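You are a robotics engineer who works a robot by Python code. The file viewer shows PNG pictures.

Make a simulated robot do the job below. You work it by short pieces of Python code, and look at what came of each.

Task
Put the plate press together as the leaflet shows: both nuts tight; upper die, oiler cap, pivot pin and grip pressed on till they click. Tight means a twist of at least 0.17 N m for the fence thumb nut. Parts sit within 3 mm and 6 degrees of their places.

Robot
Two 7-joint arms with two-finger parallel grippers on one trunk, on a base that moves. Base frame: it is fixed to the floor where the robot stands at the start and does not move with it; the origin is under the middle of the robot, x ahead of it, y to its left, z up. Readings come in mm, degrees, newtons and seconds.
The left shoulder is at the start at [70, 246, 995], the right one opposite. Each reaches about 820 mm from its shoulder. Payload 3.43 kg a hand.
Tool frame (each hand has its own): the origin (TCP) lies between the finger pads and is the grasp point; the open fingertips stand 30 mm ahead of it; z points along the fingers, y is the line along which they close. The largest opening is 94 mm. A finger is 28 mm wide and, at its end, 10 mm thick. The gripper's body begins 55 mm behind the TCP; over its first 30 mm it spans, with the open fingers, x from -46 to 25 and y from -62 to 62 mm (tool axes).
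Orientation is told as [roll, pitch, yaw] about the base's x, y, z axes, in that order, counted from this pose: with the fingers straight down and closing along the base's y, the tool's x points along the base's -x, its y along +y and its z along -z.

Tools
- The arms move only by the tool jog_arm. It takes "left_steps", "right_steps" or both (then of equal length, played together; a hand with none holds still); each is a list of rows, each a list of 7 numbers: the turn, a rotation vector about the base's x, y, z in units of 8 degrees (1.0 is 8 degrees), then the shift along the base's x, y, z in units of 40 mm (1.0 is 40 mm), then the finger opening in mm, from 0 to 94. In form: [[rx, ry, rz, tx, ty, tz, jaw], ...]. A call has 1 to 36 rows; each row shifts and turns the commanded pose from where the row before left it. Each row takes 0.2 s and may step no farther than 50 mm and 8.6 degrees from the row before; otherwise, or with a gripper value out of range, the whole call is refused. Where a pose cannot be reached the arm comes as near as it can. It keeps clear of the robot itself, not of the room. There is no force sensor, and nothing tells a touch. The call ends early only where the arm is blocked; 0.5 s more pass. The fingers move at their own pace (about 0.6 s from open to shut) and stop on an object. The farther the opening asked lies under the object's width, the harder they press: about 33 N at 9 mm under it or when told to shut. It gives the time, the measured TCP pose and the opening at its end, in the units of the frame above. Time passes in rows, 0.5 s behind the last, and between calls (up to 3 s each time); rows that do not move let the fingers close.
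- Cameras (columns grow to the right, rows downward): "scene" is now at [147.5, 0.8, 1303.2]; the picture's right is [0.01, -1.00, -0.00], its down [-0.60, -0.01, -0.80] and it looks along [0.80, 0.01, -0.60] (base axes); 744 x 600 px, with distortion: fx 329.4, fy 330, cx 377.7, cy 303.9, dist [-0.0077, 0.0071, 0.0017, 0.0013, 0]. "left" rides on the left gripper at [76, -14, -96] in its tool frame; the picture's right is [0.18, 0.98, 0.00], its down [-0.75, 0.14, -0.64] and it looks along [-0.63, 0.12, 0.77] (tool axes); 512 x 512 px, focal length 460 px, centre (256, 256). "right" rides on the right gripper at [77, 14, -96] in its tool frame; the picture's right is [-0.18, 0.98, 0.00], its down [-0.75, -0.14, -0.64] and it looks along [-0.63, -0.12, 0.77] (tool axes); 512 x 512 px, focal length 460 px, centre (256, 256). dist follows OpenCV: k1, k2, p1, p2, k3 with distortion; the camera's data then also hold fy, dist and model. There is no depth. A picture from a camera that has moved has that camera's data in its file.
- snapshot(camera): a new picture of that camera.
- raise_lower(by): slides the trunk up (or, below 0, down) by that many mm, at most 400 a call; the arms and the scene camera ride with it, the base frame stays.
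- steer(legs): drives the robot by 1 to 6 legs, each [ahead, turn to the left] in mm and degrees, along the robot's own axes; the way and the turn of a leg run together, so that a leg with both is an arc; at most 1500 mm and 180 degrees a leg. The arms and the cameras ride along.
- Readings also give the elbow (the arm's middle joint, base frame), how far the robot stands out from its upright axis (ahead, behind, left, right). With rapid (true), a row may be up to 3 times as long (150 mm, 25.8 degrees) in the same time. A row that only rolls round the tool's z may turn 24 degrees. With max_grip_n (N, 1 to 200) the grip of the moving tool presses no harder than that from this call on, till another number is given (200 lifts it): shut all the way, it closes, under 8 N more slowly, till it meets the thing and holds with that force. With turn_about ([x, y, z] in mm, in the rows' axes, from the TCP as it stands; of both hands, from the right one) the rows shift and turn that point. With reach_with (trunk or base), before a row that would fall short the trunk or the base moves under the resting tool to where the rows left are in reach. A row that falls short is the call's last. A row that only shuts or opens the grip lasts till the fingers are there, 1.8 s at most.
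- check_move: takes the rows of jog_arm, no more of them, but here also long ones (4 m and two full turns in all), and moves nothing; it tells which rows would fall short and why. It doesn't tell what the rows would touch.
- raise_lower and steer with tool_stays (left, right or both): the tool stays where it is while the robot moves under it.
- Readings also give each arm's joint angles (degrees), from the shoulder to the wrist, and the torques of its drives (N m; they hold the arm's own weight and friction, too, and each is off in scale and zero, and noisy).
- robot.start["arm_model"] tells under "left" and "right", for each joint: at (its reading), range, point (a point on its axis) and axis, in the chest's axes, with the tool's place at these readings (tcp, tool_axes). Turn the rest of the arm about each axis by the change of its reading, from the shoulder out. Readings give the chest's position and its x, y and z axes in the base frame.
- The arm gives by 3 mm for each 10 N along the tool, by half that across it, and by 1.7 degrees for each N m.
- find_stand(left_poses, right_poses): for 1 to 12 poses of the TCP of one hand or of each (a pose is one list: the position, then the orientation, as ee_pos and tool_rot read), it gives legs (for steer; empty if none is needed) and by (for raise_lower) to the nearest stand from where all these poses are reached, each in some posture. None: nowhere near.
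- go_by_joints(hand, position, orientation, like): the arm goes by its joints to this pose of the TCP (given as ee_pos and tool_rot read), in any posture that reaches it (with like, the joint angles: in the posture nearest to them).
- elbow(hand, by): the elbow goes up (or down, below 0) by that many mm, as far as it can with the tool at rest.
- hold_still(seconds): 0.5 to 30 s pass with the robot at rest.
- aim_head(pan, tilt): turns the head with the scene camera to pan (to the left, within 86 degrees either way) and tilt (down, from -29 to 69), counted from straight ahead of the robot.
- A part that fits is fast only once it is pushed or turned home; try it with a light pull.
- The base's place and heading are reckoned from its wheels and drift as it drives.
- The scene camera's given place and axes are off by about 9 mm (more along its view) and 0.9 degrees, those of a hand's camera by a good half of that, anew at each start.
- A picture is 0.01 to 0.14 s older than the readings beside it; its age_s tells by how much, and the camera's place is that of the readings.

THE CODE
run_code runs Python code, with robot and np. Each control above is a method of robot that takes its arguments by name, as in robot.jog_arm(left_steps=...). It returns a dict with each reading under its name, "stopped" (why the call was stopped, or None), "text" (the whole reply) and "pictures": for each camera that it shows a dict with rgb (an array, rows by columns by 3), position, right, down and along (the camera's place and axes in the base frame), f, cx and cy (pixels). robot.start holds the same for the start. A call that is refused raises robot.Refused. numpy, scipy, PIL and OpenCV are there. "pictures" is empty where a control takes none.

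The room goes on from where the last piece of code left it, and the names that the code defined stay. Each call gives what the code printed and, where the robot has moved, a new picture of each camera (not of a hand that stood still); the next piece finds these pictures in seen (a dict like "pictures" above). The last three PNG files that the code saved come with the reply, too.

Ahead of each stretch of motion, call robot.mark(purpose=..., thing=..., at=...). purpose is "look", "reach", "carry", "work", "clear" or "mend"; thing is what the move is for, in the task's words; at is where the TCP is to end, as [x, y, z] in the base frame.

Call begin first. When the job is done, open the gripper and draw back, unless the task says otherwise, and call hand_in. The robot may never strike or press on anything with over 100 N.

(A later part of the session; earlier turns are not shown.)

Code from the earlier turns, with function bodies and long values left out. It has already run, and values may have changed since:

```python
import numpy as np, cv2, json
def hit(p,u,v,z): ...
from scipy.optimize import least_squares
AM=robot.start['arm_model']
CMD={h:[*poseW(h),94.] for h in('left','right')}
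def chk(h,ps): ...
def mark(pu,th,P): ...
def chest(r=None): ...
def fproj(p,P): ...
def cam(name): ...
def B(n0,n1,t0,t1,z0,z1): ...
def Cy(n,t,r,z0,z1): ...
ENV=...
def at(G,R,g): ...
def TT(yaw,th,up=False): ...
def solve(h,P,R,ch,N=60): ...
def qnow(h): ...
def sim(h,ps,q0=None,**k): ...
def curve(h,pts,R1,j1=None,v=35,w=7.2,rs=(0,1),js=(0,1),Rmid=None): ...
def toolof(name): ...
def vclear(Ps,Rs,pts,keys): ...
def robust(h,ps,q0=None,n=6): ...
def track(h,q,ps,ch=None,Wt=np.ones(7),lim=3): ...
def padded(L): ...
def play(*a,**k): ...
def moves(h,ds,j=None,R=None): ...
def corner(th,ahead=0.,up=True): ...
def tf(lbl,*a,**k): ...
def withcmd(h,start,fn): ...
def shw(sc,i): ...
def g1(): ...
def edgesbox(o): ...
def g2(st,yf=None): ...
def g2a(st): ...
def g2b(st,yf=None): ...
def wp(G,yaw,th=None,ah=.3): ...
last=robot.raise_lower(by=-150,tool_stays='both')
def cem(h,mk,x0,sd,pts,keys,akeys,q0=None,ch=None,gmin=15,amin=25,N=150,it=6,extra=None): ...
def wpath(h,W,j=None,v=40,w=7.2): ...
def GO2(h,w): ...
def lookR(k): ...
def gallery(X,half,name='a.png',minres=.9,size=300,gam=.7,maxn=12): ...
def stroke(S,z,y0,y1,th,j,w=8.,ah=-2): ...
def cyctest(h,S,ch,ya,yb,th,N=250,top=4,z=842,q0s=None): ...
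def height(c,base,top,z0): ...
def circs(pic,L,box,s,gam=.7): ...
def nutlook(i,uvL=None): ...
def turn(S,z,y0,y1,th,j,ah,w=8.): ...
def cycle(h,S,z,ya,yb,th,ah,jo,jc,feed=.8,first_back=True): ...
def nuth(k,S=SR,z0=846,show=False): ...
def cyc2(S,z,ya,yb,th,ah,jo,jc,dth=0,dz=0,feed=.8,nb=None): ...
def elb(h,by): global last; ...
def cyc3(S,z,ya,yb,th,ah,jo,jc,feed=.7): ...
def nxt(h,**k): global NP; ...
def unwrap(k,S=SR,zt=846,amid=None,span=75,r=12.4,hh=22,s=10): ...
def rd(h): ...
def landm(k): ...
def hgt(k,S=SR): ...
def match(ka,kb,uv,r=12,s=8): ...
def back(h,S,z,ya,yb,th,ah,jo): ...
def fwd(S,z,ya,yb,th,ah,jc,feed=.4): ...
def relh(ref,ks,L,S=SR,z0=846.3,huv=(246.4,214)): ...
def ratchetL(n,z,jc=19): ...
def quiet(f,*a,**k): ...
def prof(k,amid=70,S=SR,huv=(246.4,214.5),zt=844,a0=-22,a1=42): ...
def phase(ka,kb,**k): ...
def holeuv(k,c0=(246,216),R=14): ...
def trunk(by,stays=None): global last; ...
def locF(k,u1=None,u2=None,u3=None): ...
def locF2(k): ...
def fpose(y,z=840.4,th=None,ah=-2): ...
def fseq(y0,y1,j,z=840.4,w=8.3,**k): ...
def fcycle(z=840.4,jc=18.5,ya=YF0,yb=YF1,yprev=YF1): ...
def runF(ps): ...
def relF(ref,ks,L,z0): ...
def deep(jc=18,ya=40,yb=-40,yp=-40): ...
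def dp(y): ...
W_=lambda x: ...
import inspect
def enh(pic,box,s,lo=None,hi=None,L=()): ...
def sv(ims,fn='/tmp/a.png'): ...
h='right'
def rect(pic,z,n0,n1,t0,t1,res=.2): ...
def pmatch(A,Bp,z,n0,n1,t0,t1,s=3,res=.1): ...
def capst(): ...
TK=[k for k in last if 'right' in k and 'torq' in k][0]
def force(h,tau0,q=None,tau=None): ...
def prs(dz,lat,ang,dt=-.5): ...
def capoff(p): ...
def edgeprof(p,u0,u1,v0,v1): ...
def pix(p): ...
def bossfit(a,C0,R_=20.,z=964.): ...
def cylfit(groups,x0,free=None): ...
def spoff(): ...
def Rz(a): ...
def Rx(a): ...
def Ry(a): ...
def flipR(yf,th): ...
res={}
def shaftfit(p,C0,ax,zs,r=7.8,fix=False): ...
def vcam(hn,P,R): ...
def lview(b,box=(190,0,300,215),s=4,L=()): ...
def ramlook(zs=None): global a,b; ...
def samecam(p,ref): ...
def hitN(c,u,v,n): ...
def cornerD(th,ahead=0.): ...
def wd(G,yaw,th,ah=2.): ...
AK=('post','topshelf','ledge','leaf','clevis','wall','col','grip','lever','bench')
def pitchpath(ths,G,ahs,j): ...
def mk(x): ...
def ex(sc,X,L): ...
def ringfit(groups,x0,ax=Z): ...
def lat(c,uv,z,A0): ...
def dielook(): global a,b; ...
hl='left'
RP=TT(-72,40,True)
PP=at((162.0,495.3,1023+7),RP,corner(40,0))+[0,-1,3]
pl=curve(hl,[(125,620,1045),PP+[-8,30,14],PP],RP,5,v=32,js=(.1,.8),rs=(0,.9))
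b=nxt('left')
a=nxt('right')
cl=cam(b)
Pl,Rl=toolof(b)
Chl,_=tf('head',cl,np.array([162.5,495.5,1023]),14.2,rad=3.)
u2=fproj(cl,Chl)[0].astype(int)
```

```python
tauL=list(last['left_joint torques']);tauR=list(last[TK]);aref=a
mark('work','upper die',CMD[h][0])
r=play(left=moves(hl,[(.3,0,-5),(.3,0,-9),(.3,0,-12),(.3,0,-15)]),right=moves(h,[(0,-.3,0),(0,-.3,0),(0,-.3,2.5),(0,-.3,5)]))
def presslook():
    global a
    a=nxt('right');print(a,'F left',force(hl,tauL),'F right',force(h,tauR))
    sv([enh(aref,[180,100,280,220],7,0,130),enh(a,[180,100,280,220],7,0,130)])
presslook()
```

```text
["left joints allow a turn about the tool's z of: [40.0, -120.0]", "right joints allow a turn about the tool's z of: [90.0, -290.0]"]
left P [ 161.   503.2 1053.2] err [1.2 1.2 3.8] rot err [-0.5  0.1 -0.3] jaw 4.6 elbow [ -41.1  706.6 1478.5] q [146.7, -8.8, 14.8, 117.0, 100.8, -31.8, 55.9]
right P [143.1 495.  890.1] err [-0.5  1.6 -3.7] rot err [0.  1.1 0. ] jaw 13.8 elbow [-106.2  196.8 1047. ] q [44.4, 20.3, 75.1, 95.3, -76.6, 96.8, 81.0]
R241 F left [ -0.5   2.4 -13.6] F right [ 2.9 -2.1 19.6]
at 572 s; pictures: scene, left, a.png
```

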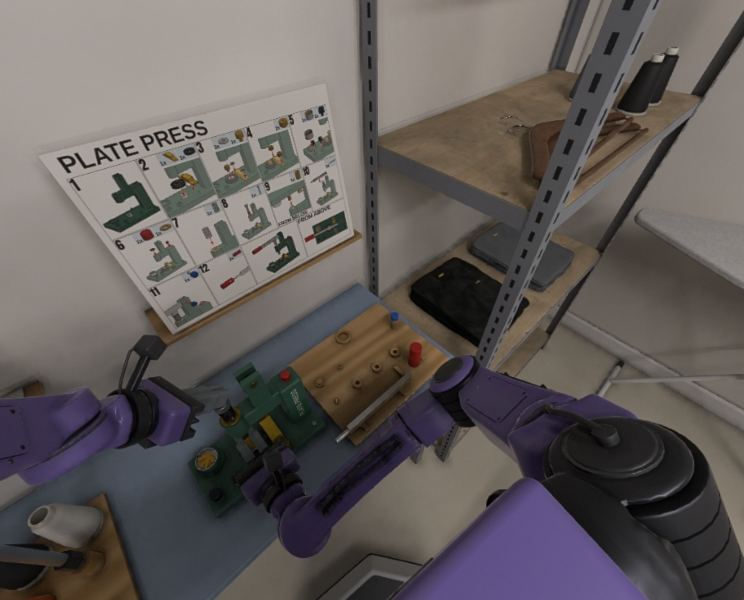

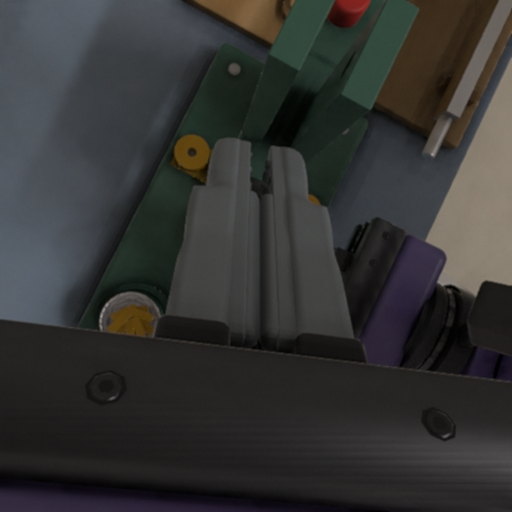

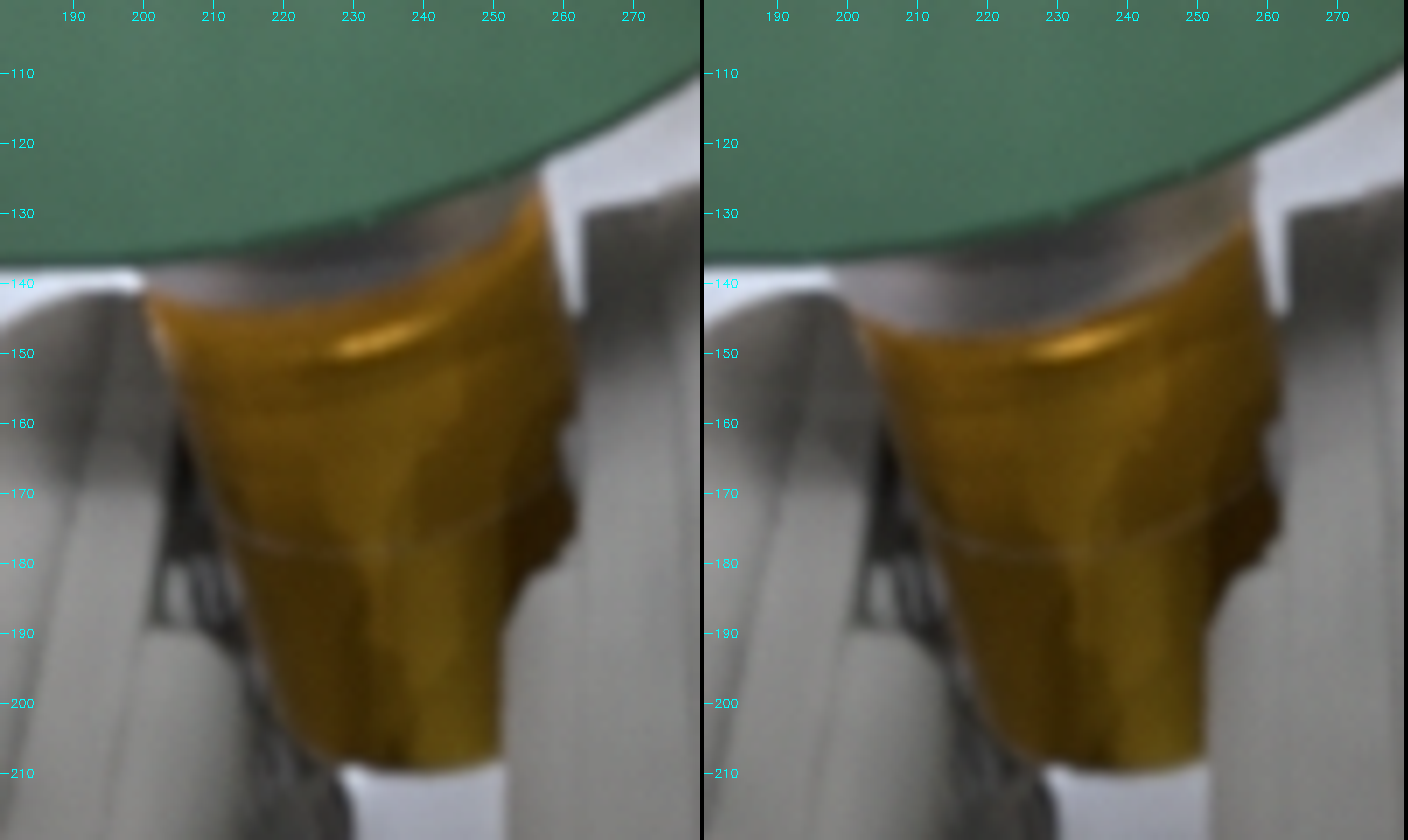

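```python
aref=a
r=play(left=moves(hl,[(0,0,-2),(0,0,-4)]),right=moves(h,[(0,0,1.5),(0,0,3)]))
presslook()
```

```text
["left joints allow a turn about the tool's z of: [40.0, -120.0]", "right joints allow a turn about the tool's z of: [90.0, -290.0]"]
left P [ 160.6  503.3 1052.8] err [0.8 1.3 7.4] rot err [-0.8 -0.1 -0.3] jaw 4.6 elbow [ -40.5  709.  1477. ] q [146.4, -8.5, 14.9, 117.1, 101.9, -31.7, 54.5]
right P [143.6 494.7 895.6] err [ 0.1  1.3 -1.2] rot err [0.  0.8 0.1] jaw 13.6 elbow [-105.6  192.2 1047.5] q [44.7, 20.6, 75.3, 96.1, -76.4, 96.9, 80.5]
R242 F left [ -0.5   0.8 -24.9] F right [ 4.3 -1.4 19.1]
at 573 s; pictures: scene, right, a.png
```

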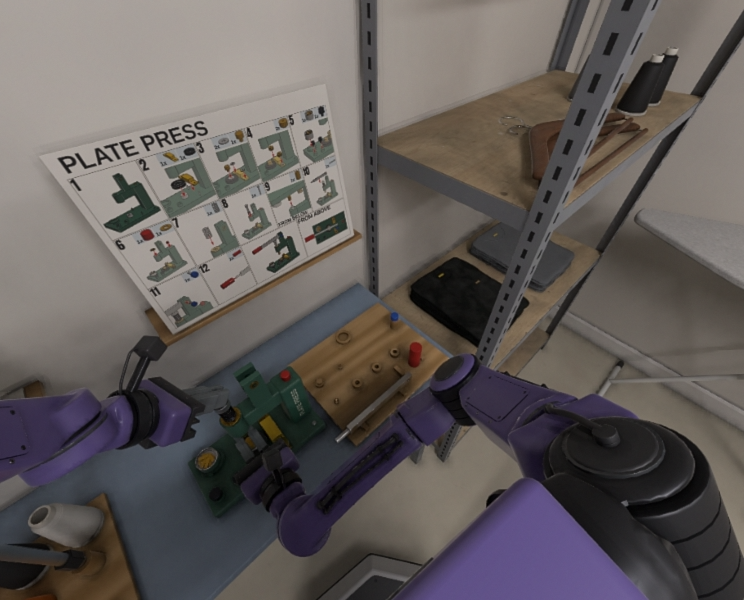

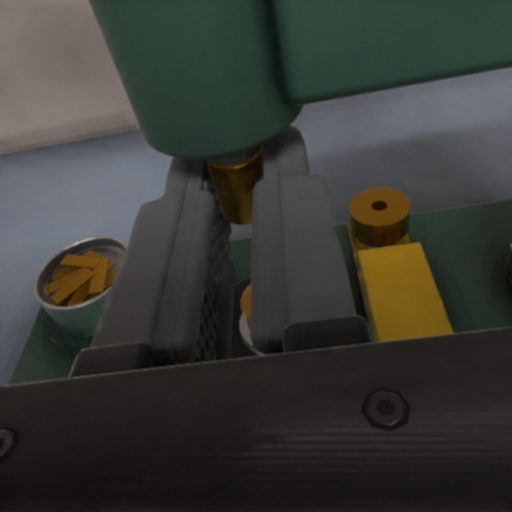

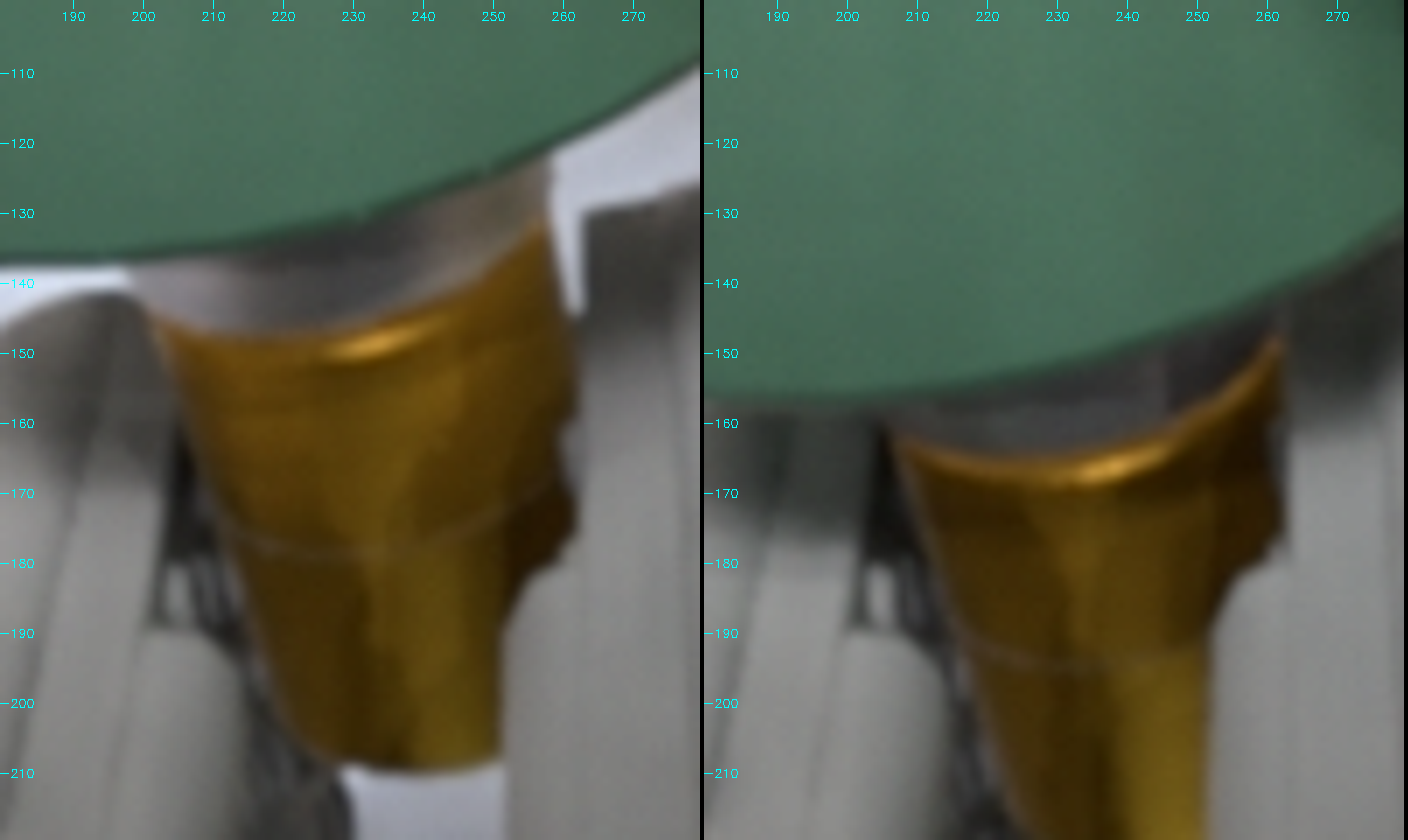

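```python
aref=a
r=play(left=moves(hl,[(0,0,2),(0,0,5),(0,0,7)]),right=moves(h,[(0,0,-3.5),(0,0,-5.5),(0,0,-6.5)]))
presslook()
```

```text
["left joints allow a turn about the tool's z of: [50.0, -120.0]", "right joints allow a turn about the tool's z of: [90.0, -290.0]"]
left P [ 159.6  503.4 1053. ] err [-0.2  1.4  0.6] rot err [-0.3  0.1 -0.2] jaw 4.6 elbow [ -38.3  704.8 1475.1] q [146.7, -8.7, 14.9, 117.1, 100.6, -31.4, 55.9]
right P [144.6 494.7 896.8] err [1.1 1.3 6.5] rot err [-0.1 -0.   0.1] jaw 13.4 elbow [-105.4  195.9 1050. ] q [44.7, 20.3, 75.0, 95.3, -77.5, 97.1, 81.0]
R243 F left [-0.3  0.3 -7. ] F right [-0.9  0.5 -4.6]
at 574 s; pictures: scene, a.png
```

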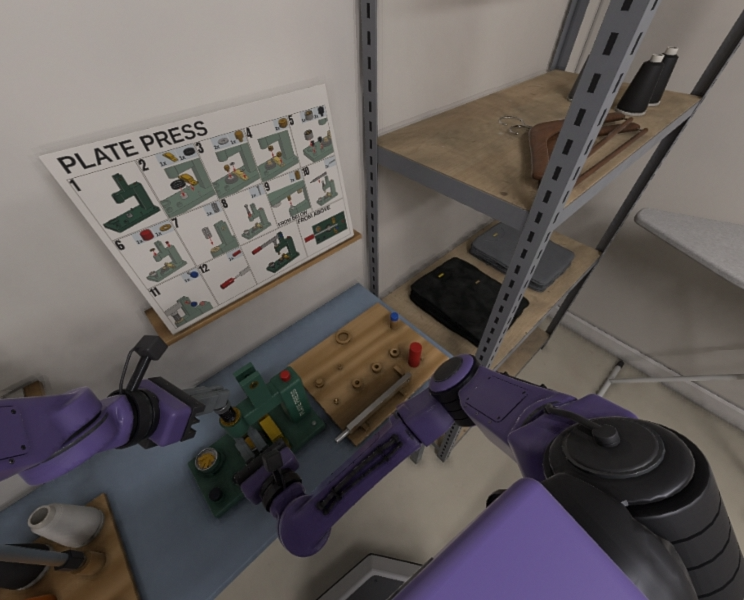

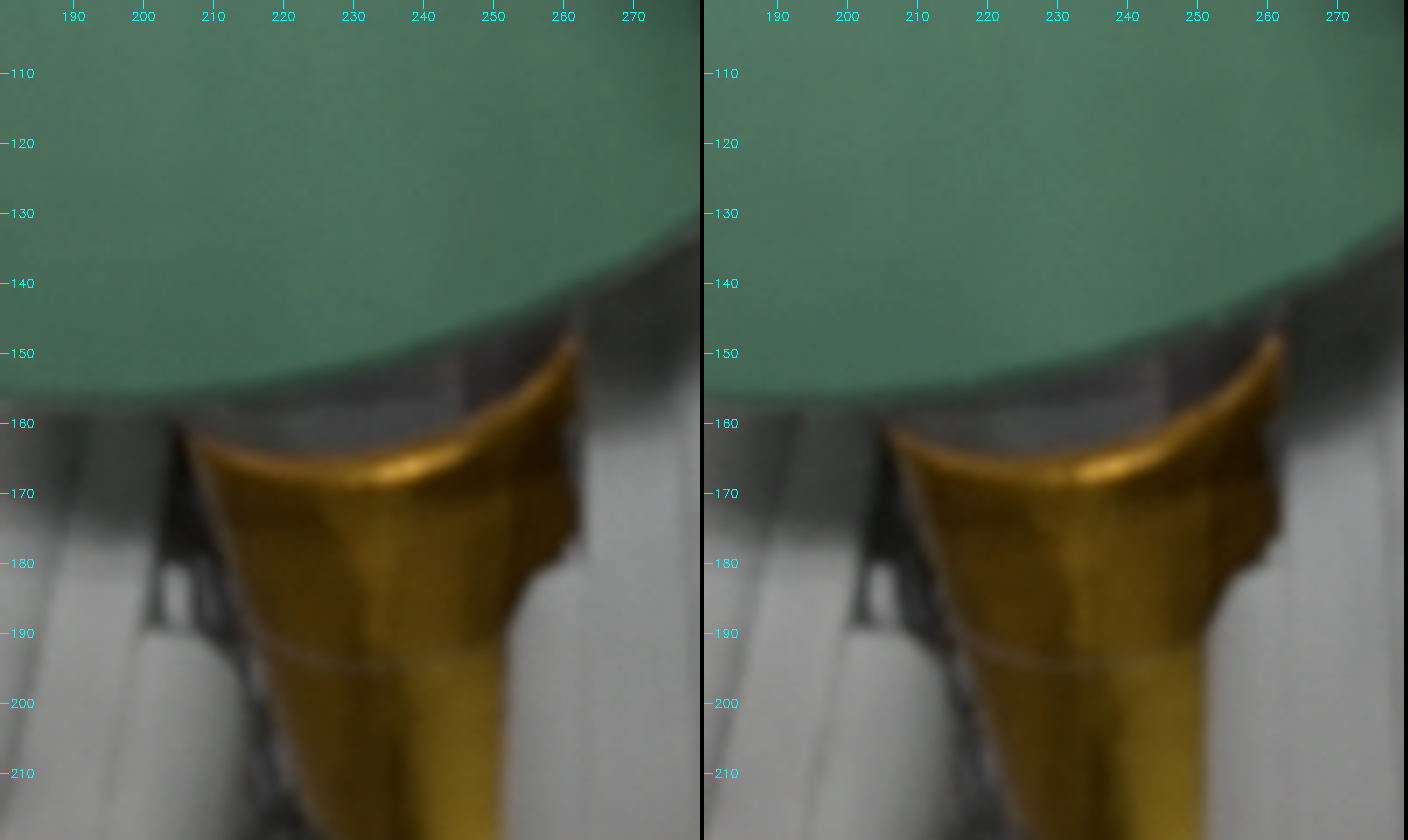

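```python
gallery(np.array([46,150,833.]),32,'/tmp/a.png',maxn=8,size=375,minres=.7)
gallery(np.array([46,380,833.]),36,'/tmp/b.png',maxn=8,size=375,minres=.7)
gallery(np.array([46,275,833.]),50,'/tmp/c.png',maxn=4,size=375,minres=.7)
```

```text
at 574 s; pictures: a.png, b.png, c.png
```

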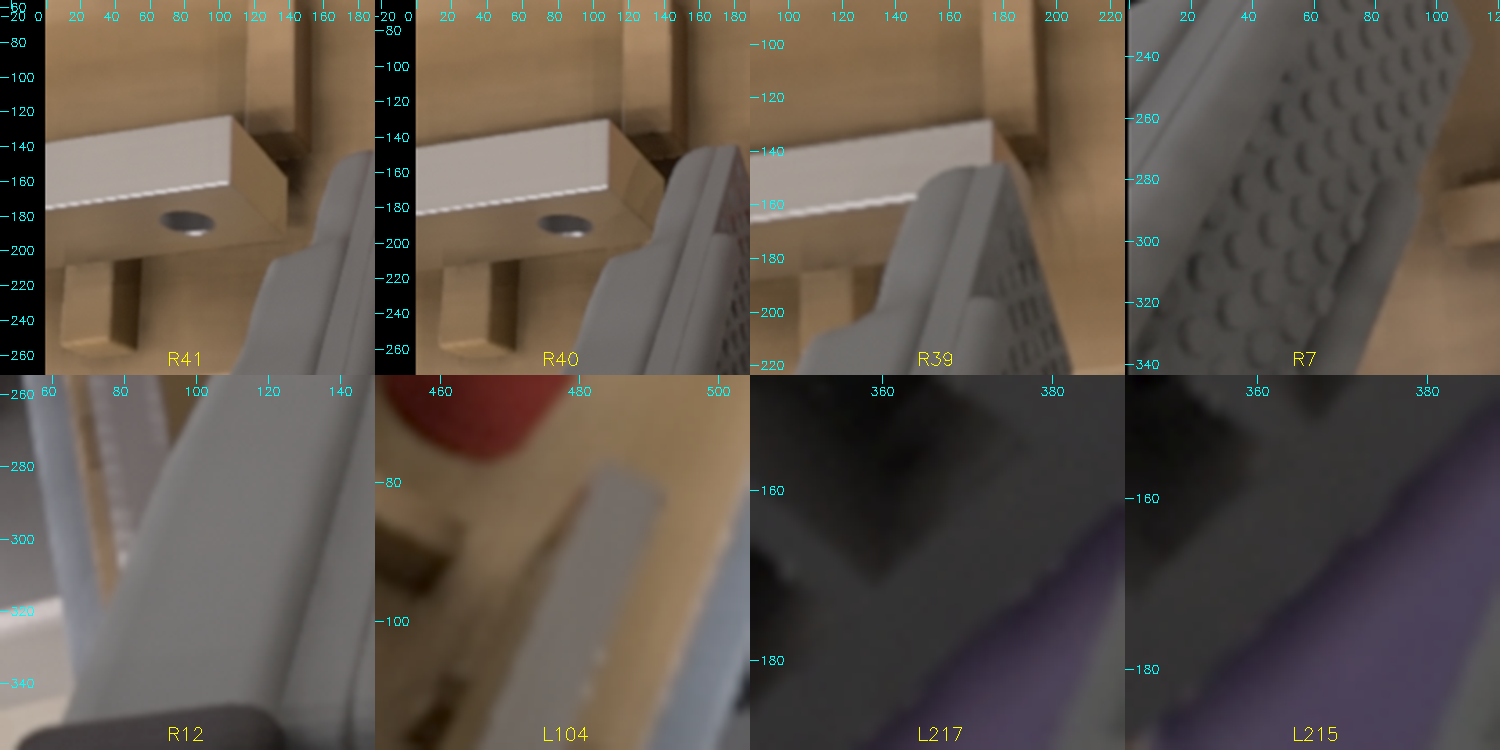

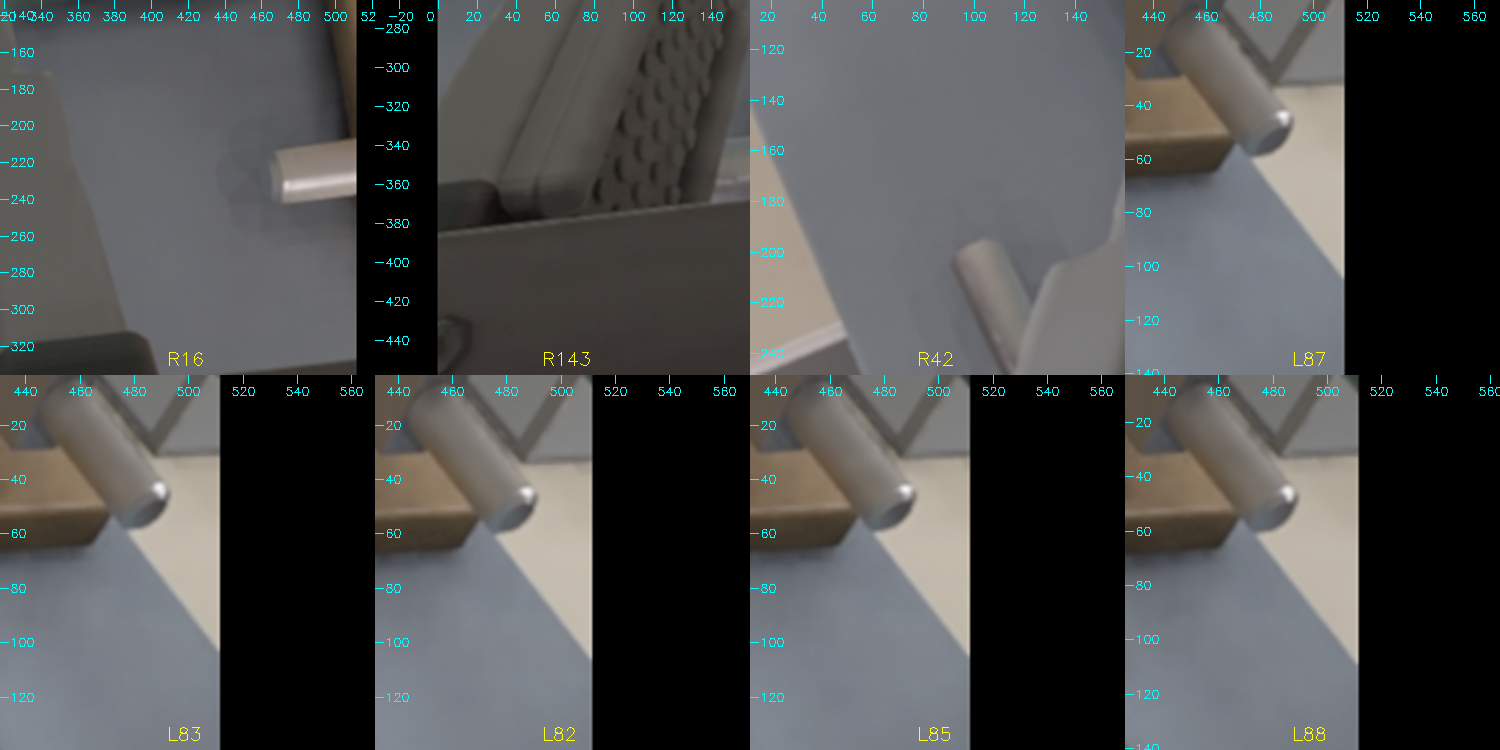

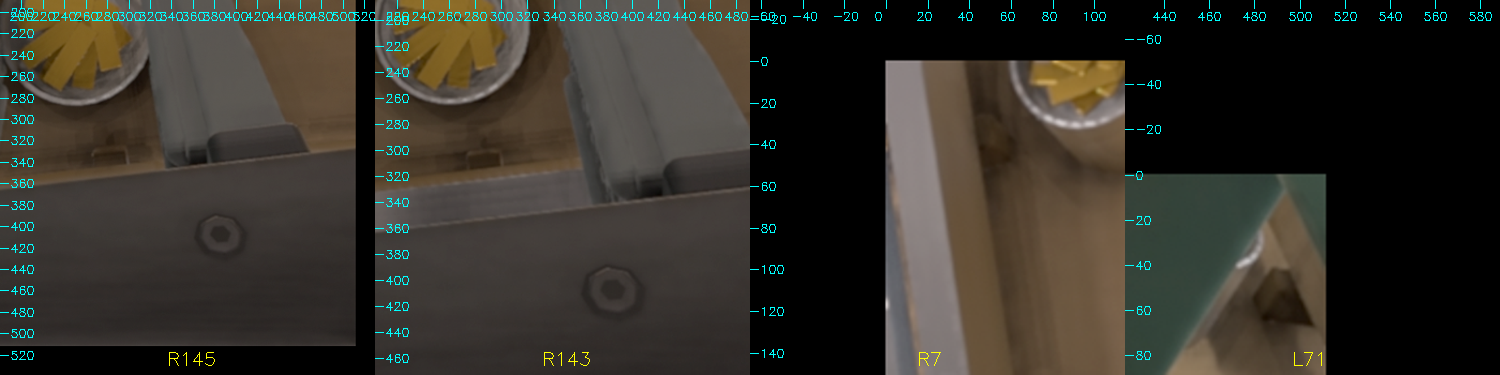

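```python
sv([enh('R41',[40,110,160,215],7,0,190),enh('L239',[405,85,475,165],9,0,190)],'/tmp/a.png')
sv([enh('R226',[0,120,130,280],5,0,120),enh('R230',[0,200,110,290],6,0,120)],'/tmp/b.png')
sv([enh('L239',[220,0,420,170],5,0,130)],'/tmp/c.png')
```

```text
at 574 s; pictures: a.png, b.png, c.png
```

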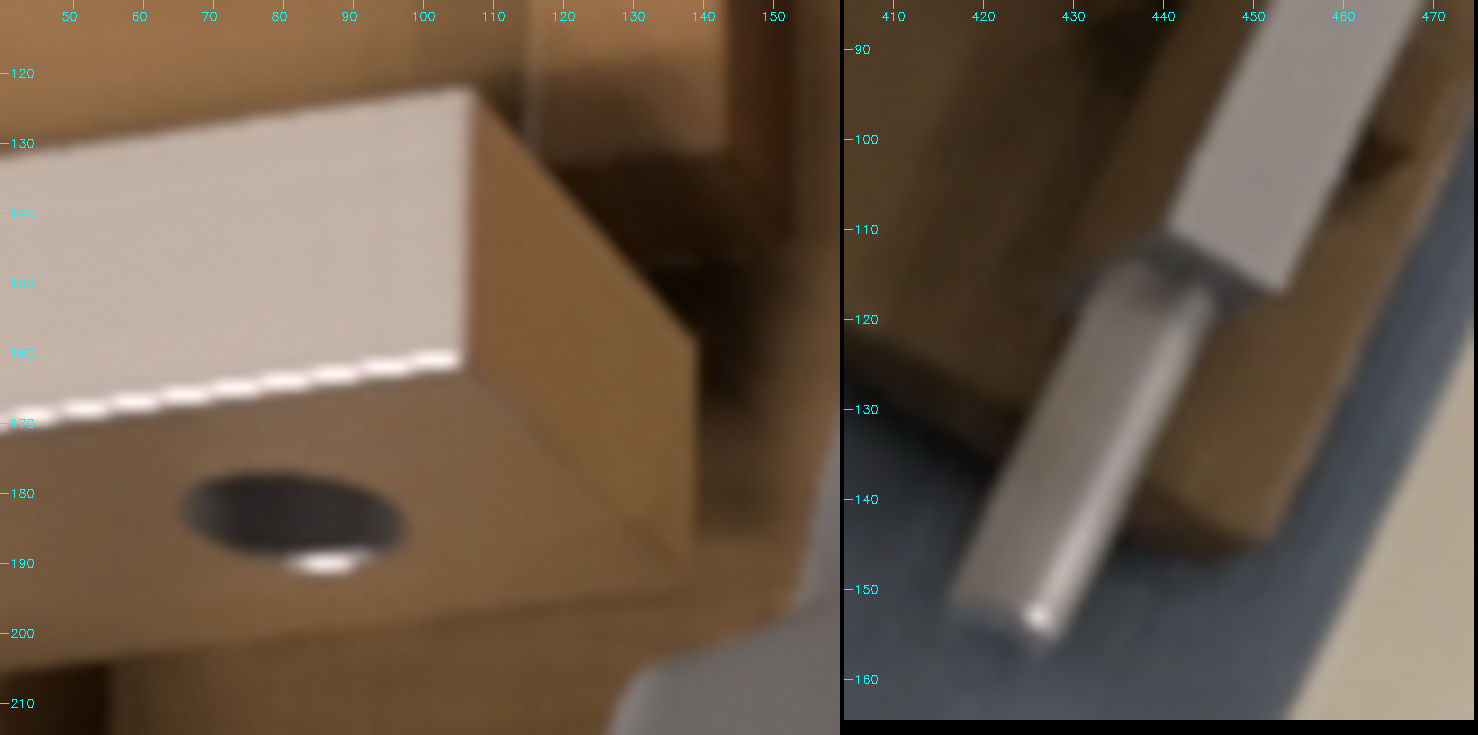

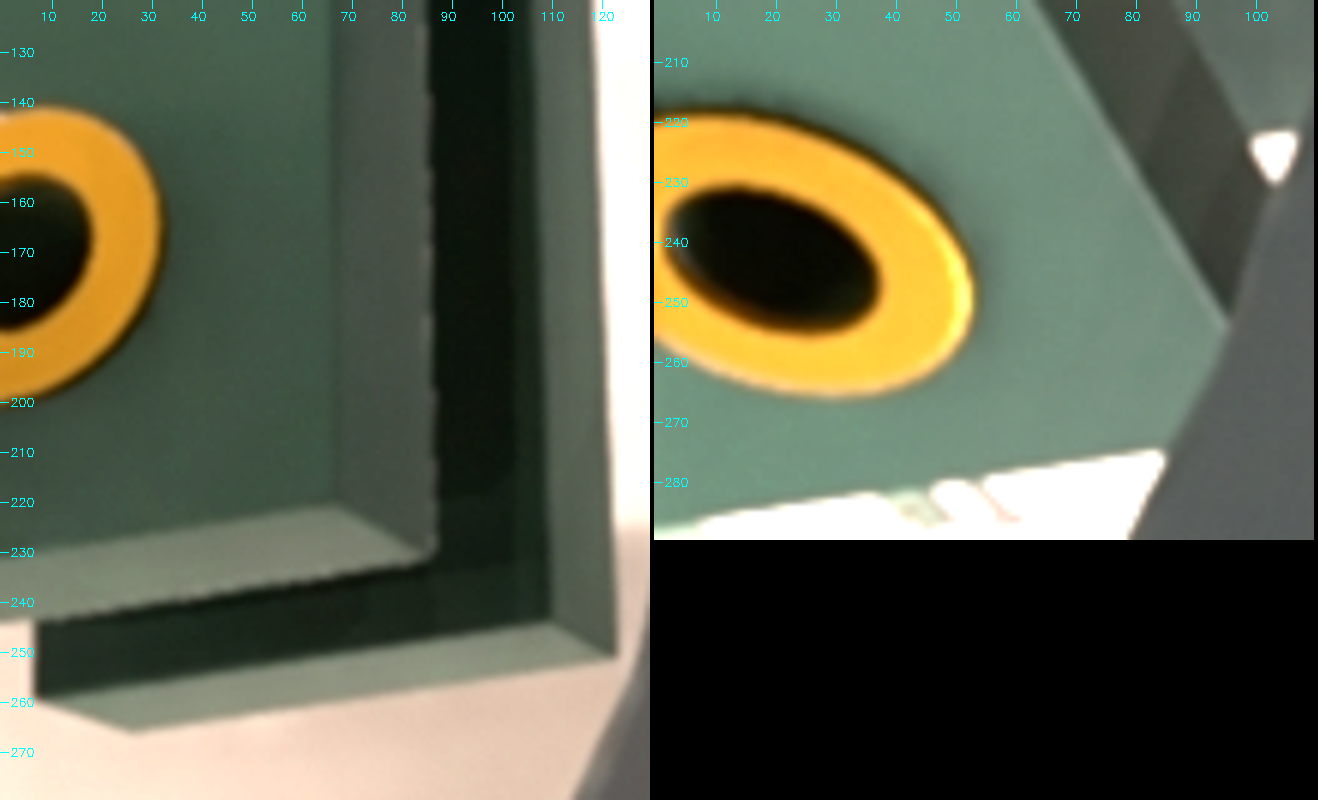

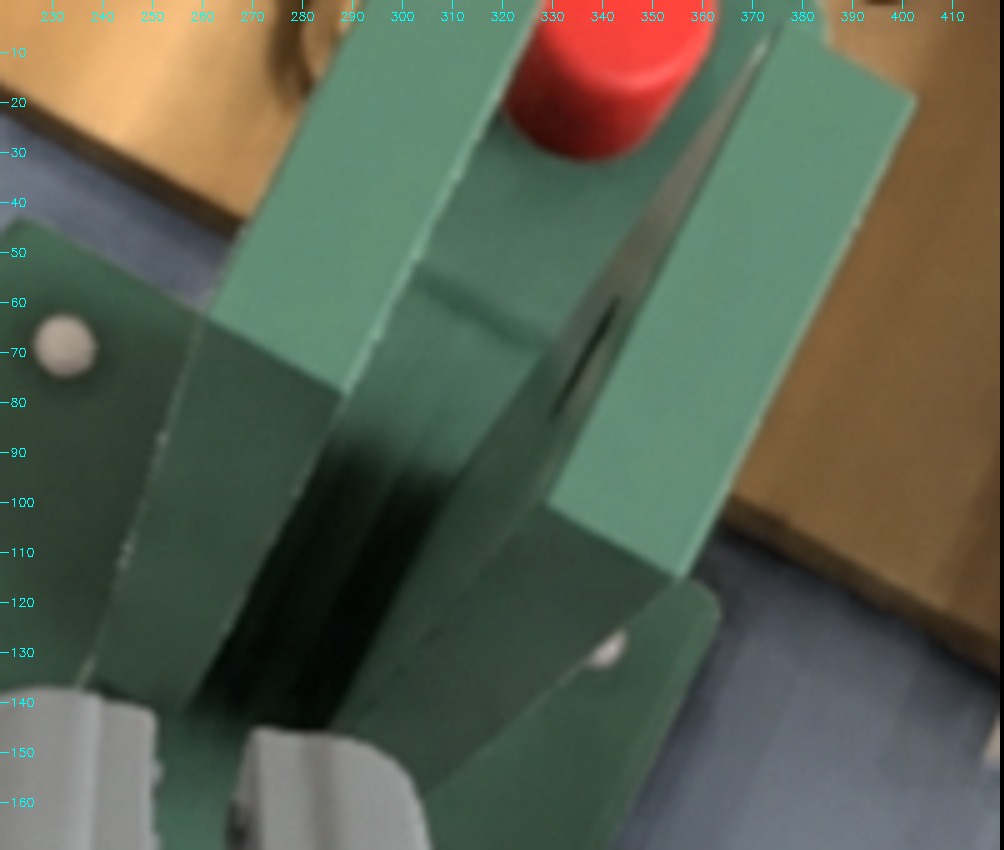

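```python
c=cam('R41')
for zt_ in (842,843,844):
    A1=hit(c,107,121.8,zt_);A2_=hit(c,106,162,zt_);A3=hit(c,40,171.5,zt_);print(zt_,'top far',A1,'top near',A2_,A3,'bottom near',hitN(c,138.5,193.5,A2_[0]),'far',hitN(c,139,158,A1[0]),'hole',hitN(c,81.7,183.7,A2_[0]),hitN(c,65.5,182,A2_[0]),hitN(c,97.7,185,A2_[0]))
c=cam('L239')
print('tang end',hit(c,422.3,154,833),'shoulder',hit(c,440.5,110,843),hit(c,453.3,117,843),hit(c,452,84,843),hit(c,466.5,88,843),'tang w',hit(c,425,131,833),hit(c,439,137,833))
for z in (1046,1048): print(z,[hit(c,u,v,z).round(1).tolist() for u,v in ((261,62.5),(288.7,78.3),(329,100.3),(356,115.5),(402.7,19),(376,4))])
X1=np.array([1.,0,0])
def ringfit2(groups,x0,r0,ax):
    u_=np.cross(ax,[.3,1,.1]);u_/=np.linalg.norm(u_);v_=np.cross(ax,u_);an=np.linspace(0,2*np.pi,1441)
    def res(x):
        o=[]
        for p,uv,k in groups:
            U=fproj(cam(p),x[:3]+x[3+k]*(np.outer(np.cos(an),u_)+np.outer(np.sin(an),v_)))
            for q in uv:
                i=np.linalg.norm(U-q,axis=1).argmin();t_=U[min(i+1,1440)]-U[max(i-1,0)];t_/=np.linalg.norm(t_);d=np.array(q)-U[i];o.append(d[0]*t_[1]-d[1]*t_[0])
        return o
    s=least_squares(res,np.r_[x0,r0],diff_step=1e-5);print(s.x.round(2),np.round(s.fun,1));return s.x
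xb=ringfit2([('R226',[(0,154.5),(10,155),(17,161),(18,168),(14,179),(2,186)],0),('R226',[(0,142),(12,141),(26,149),(32,165),(24,187),(4,199.5)],1),('R230',[(1.7,237),(6,232),(15,230.5),(30,236),(37.5,246),(32,254),(22,255.5),(9,250)],0),('R230',[(0,219.5),(13,218.7),(35,226),(50,240),(53,249),(46,261),(30,266),(10,262)],1)],[146,437.5,1032],[4.3,8],X1)
```

```text
842 top far [ 52.6 138.  842. ] top near [ 40.3 138.  842. ] [ 40.3 157.2 842. ] bottom near [ 40.3 137.9 820.3] far [ 52.6 137.8 820.4] hole [ 40.3 150.6 831.8] [ 40.3 154.3 834.1] [ 40.3 146.8 829.6]
843 top far [ 51.9 137.4 843. ] top near [ 39.8 137.5 843. ] [ 39.8 156.5 843. ] bottom near [ 39.8 137.4 821.5] far [ 51.9 137.3 821.6] hole [ 39.8 150.  832.9] [ 39.8 153.7 835.2] [ 39.8 146.2 830.7]
844 top far [ 51.2 136.9 844. ] top near [ 39.2 137.  844. ] [ 39.2 155.8 844. ] bottom near [ 39.2 136.9 822.7] far [ 51.2 136.7 822.8] hole [ 39.2 149.4 834. ] [ 39.2 153.  836.3] [ 39.2 145.6 831.8]
tang end [ 44.9 363.2 833. ] shoulder [ 50.5 329.6 843. ] [ 38.6 329.4 843. ] [ 51.2 306.8 843. ] [ 39.1 303.7 843. ] tang w [ 51.1 345.6 833. ] [ 38.4 344.3 833. ]
1046 [[179.2, 451.8, 1046.0], [169.6, 452.0, 1046.0], [155.4, 451.9, 1046.0], [145.7, 452.0, 1046.0], [145.7, 417.6, 1046.0], [155.4, 417.8, 1046.0]]
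1048 [[179.1, 452.7, 1048.0], [169.6, 452.8, 1048.0], [155.6, 452.8, 1048.0], [146.1, 452.9, 1048.0], [146.1, 418.9, 1048.0], [155.7, 419.1, 1048.0]]
[ 146.4  435.7 1032.7    4.5    8.3] [ 0.7  0.   0.4  0.1  0.5 -0.1  0.  -0.  -0.4  0.4  0.8 -0.  -0.1 -0.2 -0.2 -0.4 -0.2 -0.5  0.2 -0.2 -0.2  0.  -0.  -0.1 -0.1 -0.8  0.3  0.5]
at 574 s; pictures: none, as the robot has not moved
```

```python
del ENV['udie'];ENV['ramtipP']=Cy(162.8,495.6,8,888,921);ENV['ramP']=Cy(162.5,495.6,14.3,1007,1021.5)
ENV['lever']=B(39.8,52,137,331,821.5,843);ENV['tang']=B(40,52,331,365,826,839);ENV['lsup1']=B(22,68,168,184,810,822);ENV['lsup2']=B(22,68,288,304,810,822);ENV['clevis']=B(146,179.3,419.5,454,963,1049)
P0,R0,_=CMD[h]
relR=[(P0+[0,0,3],R0,24.),(P0+[-16,0,2],R0,26.),(P0+[-45,-3,4],R0,28.)]
keys=['col','arm','boss','clevis','oiler','lever','grip','nutF','tang','ramtipP','fenceB']
pts=GO2(h,34)
for y in (-25,-45):
    Pg,Rg=wp((187.5,45,851.5),y,18,5)
    def mk(x): return withcmd(h,relR[-1],lambda:curve(h,[(x[0],x[1],x[2]),(x[3],x[4],x[5]),Pg+[x[8],x[9],45],Pg+[0,0,17]],Rg,35,rs=(x[6],x[7]),w=8))
    def ex(sc,X,L):
        PS,RS=padded([l[1:-2] for l in L]);return 2*np.maximum(0,22-vclear(PS,RS,pts,keys))
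    ps=cem(h,mk,[80,400,915,130,200,940,.03,.9,-8,20],[10,15,10,15,30,15,.02,.04,5,5],pts,keys,AK,gmin=10,amin=40,N=70,it=4,extra=ex)
    qpin=sim(h,relR+ps+[(Pg,Rg,33)],skip=('pin','ramtipP'));res['pin',y]=(ps,Pg,Rg,qpin)
```

```text
28.6 [70.4, 371.2, 915.5, 140.2, 179.8, 928.0, 0.0, 1.0, -9.9, 20.8] {'err': 0, 'mg': 13, 'step': 14, 'arm': 22, 'grip': 27, 'n': 15, 'body': 0, 'q': [73, 63, 84, 83, 54, 64, 26]}
 arm [(21, 'post', 17), (24, 'topshelf', 16), (65, 'bench', 0)] grip [(13.4, 'boss*', 0), (14.9, 'arm*', 0), (27.8, 'ldieP*', 1), (28.7, 'nutF', 0)] arms 55 jmargin 13 end q [71, 62, 84, 81, 54, 62, 27]
21.5 [73.8, 362.4, 902.7, 148.7, 194.3, 918.5, 0.0, 0.9, -10.3, 21.8] {'err': 0, 'mg': 17, 'step': 13, 'arm': 31, 'grip': 25, 'n': 15, 'body': 0, 'q': [63, 60, 99, 82, 40, 77, 43]}
 arm [(31, 'post', 16), (37, 'topshelf', 15), (65, 'bench', 0)] grip [(13.4, 'boss*', 0), (14.9, 'arm*', 0), (27.8, 'ldieP*', 1), (28.7, 'nutF', 0)] arms 55 jmargin 17 end q [61, 59, 99, 80, 40, 74, 44]
at 574 s; pictures: none, as the robot has not moved
```

```python
for y in (-65,-85):
    Pg,Rg=wp((187.5,45,851.5),y,18,5)
    ps=cem(h,mk,[74,365,905,148,200,925,.0,.93,-8,20],[10,15,10,15,30,15,.005,.03,5,5],pts,keys,AK,gmin=10,amin=45,N=70,it=4,extra=ex)
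    qpin=sim(h,relR+ps+[(Pg,Rg,33)],skip=('pin','ramtipP'));res['pin',y]=(ps,Pg,Rg,qpin)
PL0,RL0,_=CMD[hl]
THL=45;PgL,RgL=wp((45.9,236,823.5),-90,THL,0)
upL=[(PL0+[0,2,12],RL0,8.)]
keysL=['col','arm','boss','clevis','oiler','grip','nutF','ramP','springP','peg1']
ptsL=GO2(hl,30)
def mkL(x): return withcmd(hl,upL[-1],lambda:curve(hl,[PL0+[-30,0,22],(x[0],x[1],x[2]),(x[3],x[4],x[5]),PgL+[0,10,55],PgL+[0,0,32]],RgL,30,rs=(x[6],x[7]),w=8))
def exL(sc,X,L):
    PS,RS=padded([l[1:] for l in L]);return 2*np.maximum(0,22-vclear(PS,RS,ptsL,keysL))
AKL=('pole','clevis','col','boss','ramP','bench','wpins','ledge','ledge2')
pl=cem(hl,mkL,[80,440,1040,50,320,950,.1,.8],[10,15,10,10,20,15,.05,.05],ptsL,keysL,AKL,gmin=10,amin=40,N=70,it=4,extra=exL)
qlev=sim(hl,upL+pl+[(PgL,RgL,26)],skip=('lever','ramP'),qo=qpin);print([p[0].round().tolist() for p in pl])
```

```text
15.7 [73.6, 372.2, 903.6, 147.7, 186.2, 935.8, -0.0, 0.9, -4.5, 33.1] {'err': 0, 'mg': 17, 'step': 13, 'arm': 44, 'grip': 25, 'n': 15, 'body': 0, 'q': [55, 56, 111, 79, 28, 90, 56]}
 arm [(43, 'post', 17), (54, 'topshelf', 15), (65, 'bench', 0)] grip [(13.4, 'boss*', 0), (14.9, 'arm*', 0), (26.9, 'col*', 6), (27.8, 'ldieP*', 1)] arms 55 jmargin 17 end q [53, 54, 111, 77, 28, 87, 56]
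15.0 [75.5, 351.8, 890.2, 142.5, 146.9, 939.7, -0.0, 1.0, -13.8, 34.7] {'err': 0, 'mg': 19, 'step': 12, 'arm': 53, 'grip': 23, 'n': 15, 'body': 0, 'q': [55, 51, 114, 74, 22, 99, 69]}
 arm [(53, 'post', 16), (62, 'topshelf', 15), (63, 'ledge', 17)] grip [(13.4, 'boss*', 0), (14.9, 'arm*', 0), (25.7, 'col*', 6), (27.8, 'ldieP*', 1)] arms 55 jmargin 19 end q [53, 49, 114, 72, 22, 97, 69]
89.6 [65.6, 473.4, 1060.1, 27.8, 297.8, 940.1, 0.1, 0.9] {'err': 3, 'mg': 0, 'step': 13, 'arm': 44, 'grip': 21, 'n': 13, 'body': 12, 'q': [93, -20, 42, 75, 164, -2, -50]}
 UNREACHED 10.5 [12, 13, 14]
 arm [(40, 'clevis', 13), (40, 'col', 14), (46, 'arm', 14)] grip [(16.5, 'clevis*', 0), (24.0, 'tang', 14), (24.9, 'bench*', 14), (26.4, 'springP*', 0)] arms 120 jmargin 3 end q [88, -20, 41, 70, 154, -2, -44]
[[128.0, 502.0, 1074.0], [96.0, 493.0, 1070.0], [68.0, 477.0, 1062.0], [54.0, 450.0, 1046.0], [45.0, 423.0, 1029.0], [38.0, 396.0, 1010.0], [34.0, 369.0, 991.0], [30.0, 342.0, 972.0], [28.0, 314.0, 952.0], [30.0, 287.0, 933.0], [44.0, 262.0, 915.0], [46.0, 251.0, 897.0], [46.0, 247.0, 886.0]]
at 574 s; pictures: none, as the robot has not moved
```

```python
c0,M0=chest()
for dz in (0,-100,-200):
    ch=(c0+[0,0,dz],M0)
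    for th in (15,30,45):
        P,R=wp((45.9,236,823.5),-90,th,0);Q,pt,cl=solve(hl,P,R,ch,200)
        if not len(Q): print(dz,th,'none');continue
        rg=np.array(AM[hl]['range']);mg=np.minimum(Q-rg[:,0],rg[:,1]-Q).min(1);ok=(mg>8)&(cl>30);I=np.argsort(Q[:,0]+1000*~ok)[:ok.sum()]
        print(dz,th,ok.sum(),[(Q[i].round().astype(int).tolist(),int(cl[i])) for i in I[::max(1,len(I)//4)]])
```

```text
0 15 none
0 30 28 [([43, -15, 105, 60, 26, 68, -32], 63), ([50, -14, 96, 60, 36, 63, -26], 60), ([57, -13, 86, 60, 48, 56, -19], 54), ([59, -14, 83, 60, 51, 54, -18], 53)]
0 45 54 [([22, -13, 125, 69, -129, -61, 163], 47), ([42, -5, 100, 69, 39, 47, -27], 47), ([56, -4, 83, 69, 52, 35, -12], 47), ([69, -8, 66, 69, 63, 22, 4], 45), ([77, -13, 55, 69, 69, 13, 17], 43)]
-100 15 none
-100 30 65 [([48, -13, 110, 73, 21, 84, -32], 61), ([72, -10, 85, 73, 54, 63, -13], 43), ([78, -11, 79, 73, 63, 57, -9], 40), ([85, -13, 72, 73, -81, -49, -160], 39), ([91, -15, 66, 73, 83, 43, -4], 42)]
-100 45 66 [([29, -10, 123, 83, 14, 76, -42], 47), ([57, -1, 95, 83, 42, 54, -13], 47), ([73, -1, 79, 83, 56, 39, 1], 41), ([87, -6, 65, 83, 67, 25, 15], 38), ([101, -15, 51, 83, -99, -8, -143], 43)]
-200 15 none
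-200 30 91 [([60, -13, 112, 79, 26, 94, -29], 51), ([79, -9, 94, 79, 54, 75, -15], 38), ([92, -10, 82, 79, 73, 62, -9], 36), ([100, -11, 76, 79, 85, 54, -7], 38), ([108, -14, 68, 79, -57, -45, -164], 45)]
-200 45 87 [([54, -4, 111, 90, 32, 76, -22], 30), ([78, 1, 90, 90, 56, 53, -3], 33), ([98, -2, 73, 90, 77, 33, 9], 37), ([110, -7, 62, 90, 95, 19, 12], 42), ([119, -13, 54, 90, 126, 9, -4], 47)]
at 574 s; pictures: none, as the robot has not moved
```

```python
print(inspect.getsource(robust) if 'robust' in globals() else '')
def mkL2(x,PgL=None):
    PgL_,RgL_=wp((45.9,x[11],823.5),-90,THL,0)
    Rm=[Rz(x[8])@TT(-81,x[9],True)@Rz(x[10])]
    return withcmd(hl,upL[-1],lambda:curve(hl,[PL0+[-30,0,22],(x[0],x[1],x[2]),(x[3],x[4],x[5]),PgL_+[0,10,55],PgL_+[0,0,32],PgL_+[0,0,16],PgL_],RgL_,30,rs=(np.clip(x[6],0,.4),np.clip(x[7],.5,.85)),w=8,Rmid=Rm))
out=[]
for trial in range(3):
    pl=cem(hl,mkL2,[70,440,1040,50,320,950,.08,.8,0,42,0,243],[20,25,25,20,30,25,.05,.05,15,14,15,2],ptsL,keysL,AKL,gmin=10,amin=35,N=120,it=5,extra=exL)
    o=track(hl,qnow(hl),upL+pl);print([a_[0].round().astype(int).tolist() for a_ in o[::2]]);out.append(pl)
```

```text
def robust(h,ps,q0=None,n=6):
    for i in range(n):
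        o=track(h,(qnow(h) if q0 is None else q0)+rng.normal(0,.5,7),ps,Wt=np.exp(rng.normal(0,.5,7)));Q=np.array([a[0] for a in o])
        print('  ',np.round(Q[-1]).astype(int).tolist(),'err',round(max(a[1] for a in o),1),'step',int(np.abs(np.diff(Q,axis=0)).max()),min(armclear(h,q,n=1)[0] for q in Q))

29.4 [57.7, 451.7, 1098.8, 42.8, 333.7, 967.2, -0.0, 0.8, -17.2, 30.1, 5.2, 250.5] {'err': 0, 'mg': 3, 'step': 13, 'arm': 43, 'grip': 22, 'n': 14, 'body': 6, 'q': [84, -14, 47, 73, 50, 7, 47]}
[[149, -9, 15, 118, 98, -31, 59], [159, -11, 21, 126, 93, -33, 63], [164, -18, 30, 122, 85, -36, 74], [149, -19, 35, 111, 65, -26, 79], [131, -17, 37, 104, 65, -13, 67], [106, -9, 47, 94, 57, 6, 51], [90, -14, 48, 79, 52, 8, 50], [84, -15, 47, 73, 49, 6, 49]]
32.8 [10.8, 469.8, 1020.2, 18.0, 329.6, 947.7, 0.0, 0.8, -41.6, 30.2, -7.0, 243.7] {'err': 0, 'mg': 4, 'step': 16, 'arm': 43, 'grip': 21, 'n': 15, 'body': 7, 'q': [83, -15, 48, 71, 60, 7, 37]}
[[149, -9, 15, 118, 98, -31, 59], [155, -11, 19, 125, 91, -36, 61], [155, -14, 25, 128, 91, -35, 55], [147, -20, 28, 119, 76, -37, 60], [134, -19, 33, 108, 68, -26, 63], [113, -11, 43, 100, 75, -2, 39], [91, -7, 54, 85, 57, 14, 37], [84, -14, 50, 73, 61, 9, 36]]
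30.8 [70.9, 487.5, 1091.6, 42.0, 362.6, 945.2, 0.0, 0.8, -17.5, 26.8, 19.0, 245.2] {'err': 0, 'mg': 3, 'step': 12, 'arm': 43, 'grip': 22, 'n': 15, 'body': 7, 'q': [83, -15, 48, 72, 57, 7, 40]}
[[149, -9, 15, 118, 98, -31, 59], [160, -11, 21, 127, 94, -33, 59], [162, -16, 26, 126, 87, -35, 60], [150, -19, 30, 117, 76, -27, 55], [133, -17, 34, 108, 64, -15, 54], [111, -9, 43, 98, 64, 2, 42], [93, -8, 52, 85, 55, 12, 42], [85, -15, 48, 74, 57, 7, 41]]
at 574 s; pictures: none, as the robot has not moved
```

```python
def RLh(yaw,th=90): return TT(yaw,th,True)@Rz(RO)
for RO in (90,-90):
    R_=RLh(-50);print(RO,R_.round(2).T.tolist())
RO=-90 if RLh(-50)[1,0]>0 else 90;print(RO)
# right: lever
THV=25;TG=235.
PgV,RgV=wp((45.9,TG,823.5),-90,THV,0)
keys=['col','arm','boss','clevis','oiler','lever','grip','nutF','tang','ramtipP','fenceB','ldie']
pts=GO2(h,30)
def mk(x): return withcmd(h,relR[-1],lambda:curve(h,[(x[0],x[1],x[2]),(x[3],x[4],x[5]),PgV+[0,x[8],75],PgV+[0,0,60]],RgV,30,rs=(np.clip(x[6],0,.3),np.clip(x[7],.5,1)),w=8.2))
def ex(sc,X,L):
    PS,RS=padded([l[1:] for l in L]);return 2*np.maximum(0,22-vclear(PS,RS,pts,keys))
psV=cem(h,mk,[70,440,915,50,340,940,.03,.97,20],[10,15,10,10,20,15,.02,.02,5],pts,keys,AK,gmin=10,amin=40,N=70,it=4,extra=ex)
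qv=sim(h,relR+psV+[(PgV+[0,0,30],RgV,28),(PgV,RgV,26)],skip=('lever','ramtipP'));print([p[0].round().tolist() for p in psV])
PfV=PgV+np.array([162.6-45.9,436.6-150,1021.8-821.5])
pc=withcmd(h,(PgV+[0,0,12],RgV,2.),lambda:curve(h,[(50,270,950),(70,400,1075),(140,520,1100),PfV+[0,0,36],PfV],RgV))
qv2=sim(h,pc,q0=qv,skip=('lever','tang'),w=12);print(PfV)
for y in (-45,-55):
    Rw=RLh(y);Pt_=at((162.6,598,1032),Rw,[0,0,15]);Pw=Pt_-Rw[:,2]*50
    pl=withcmd(hl,upL[-1],lambda:curve(hl,[PL0+[-8,40,18],(130,600,1055),Pw],Rw,50,rs=(.1,1),w=8.2))
    print(y,len(pl),Pw);sim(hl,upL+pl+[(Pt_,Rw,45)],qo=qv2,skip=('ramP',))
```

```text
90 [[-0.77, -0.64, 0.0], [-0.0, -0.0, -1.0], [0.64, -0.77, -0.0]]
-90 [[0.77, 0.64, -0.0], [0.0, -0.0, 1.0], [0.64, -0.77, -0.0]]
-90
14.0 [77.6, 418.4, 905.6, 61.9, 308.8, 915.9, 0.0, 1.0, 21.9] {'err': 0, 'mg': 13, 'step': 11, 'arm': 98, 'grip': 21, 'n': 14, 'body': 0, 'q': [28, 47, 128, 119, -29, 149, 71]}
 arm [(65, 'bench', 0), (72, 'col', 18), (82, 'oiler', 18)] grip [(13.4, 'boss*', 0), (14.9, 'arm*', 0), (24.8, 'bench*', 18), (27.2, 'col*', 7)] arms 55 jmargin 13 end q [19, 42, 132, 112, -30, 137, 76]
[[91.0, 469.0, 898.0], [85.0, 449.0, 901.0], [80.0, 429.0, 904.0], [76.0, 410.0, 907.0], [73.0, 389.0, 908.0], [70.0, 369.0, 910.0], [68.0, 348.0, 912.0], [65.0, 328.0, 913.0], [62.0, 308.0, 916.0], [55.0, 289.0, 922.0], [48.0, 270.0, 929.0], [46.0, 251.0, 930.0], [46.0, 240.0, 922.0], [46.0, 235.0, 916.0]]
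 arm [(82, 'post', 3), (85, 'clevis', 1), (85, 'topshelf', 4)] grip [(6.8, 'ramP*', 14), (21.6, 'springP*', 14), (35.7, 'clevis*', 10), (54.8, 'clevis', 5)] arms -62 jmargin 3 end q [84, -4, 93, 71, 10, 151, 92]
[ 162.6  521.3 1056.2]
-45 16 [ 116.6  644.  1032. ]
 arm [(58, 'pole', 6), (118, 'tpins', 17), (130, 'wpins', 14)] grip [(16.5, 'clevis*', 0), (26.4, 'springP*', 0), (40.7, 'pole', 12), (63.4, 'seatP*', 0)] arms -64 jmargin 9 end q [105, 52, 26, 129, 138, -73, 73]
-55 15 [ 125.3  651.2 1032. ]
 arm [(46, 'pole', 7), (99, 'wpins', 15), (115, 'tpins', 15)] grip [(16.5, 'clevis*', 0), (20.8, 'pole', 13), (26.4, 'springP*', 0), (63.4, 'seatP*', 0)] arms -64 jmargin 14 end q [111, 50, 20, 126, 123, -68, 84]
at 574 s; pictures: none, as the robot has not moved
```

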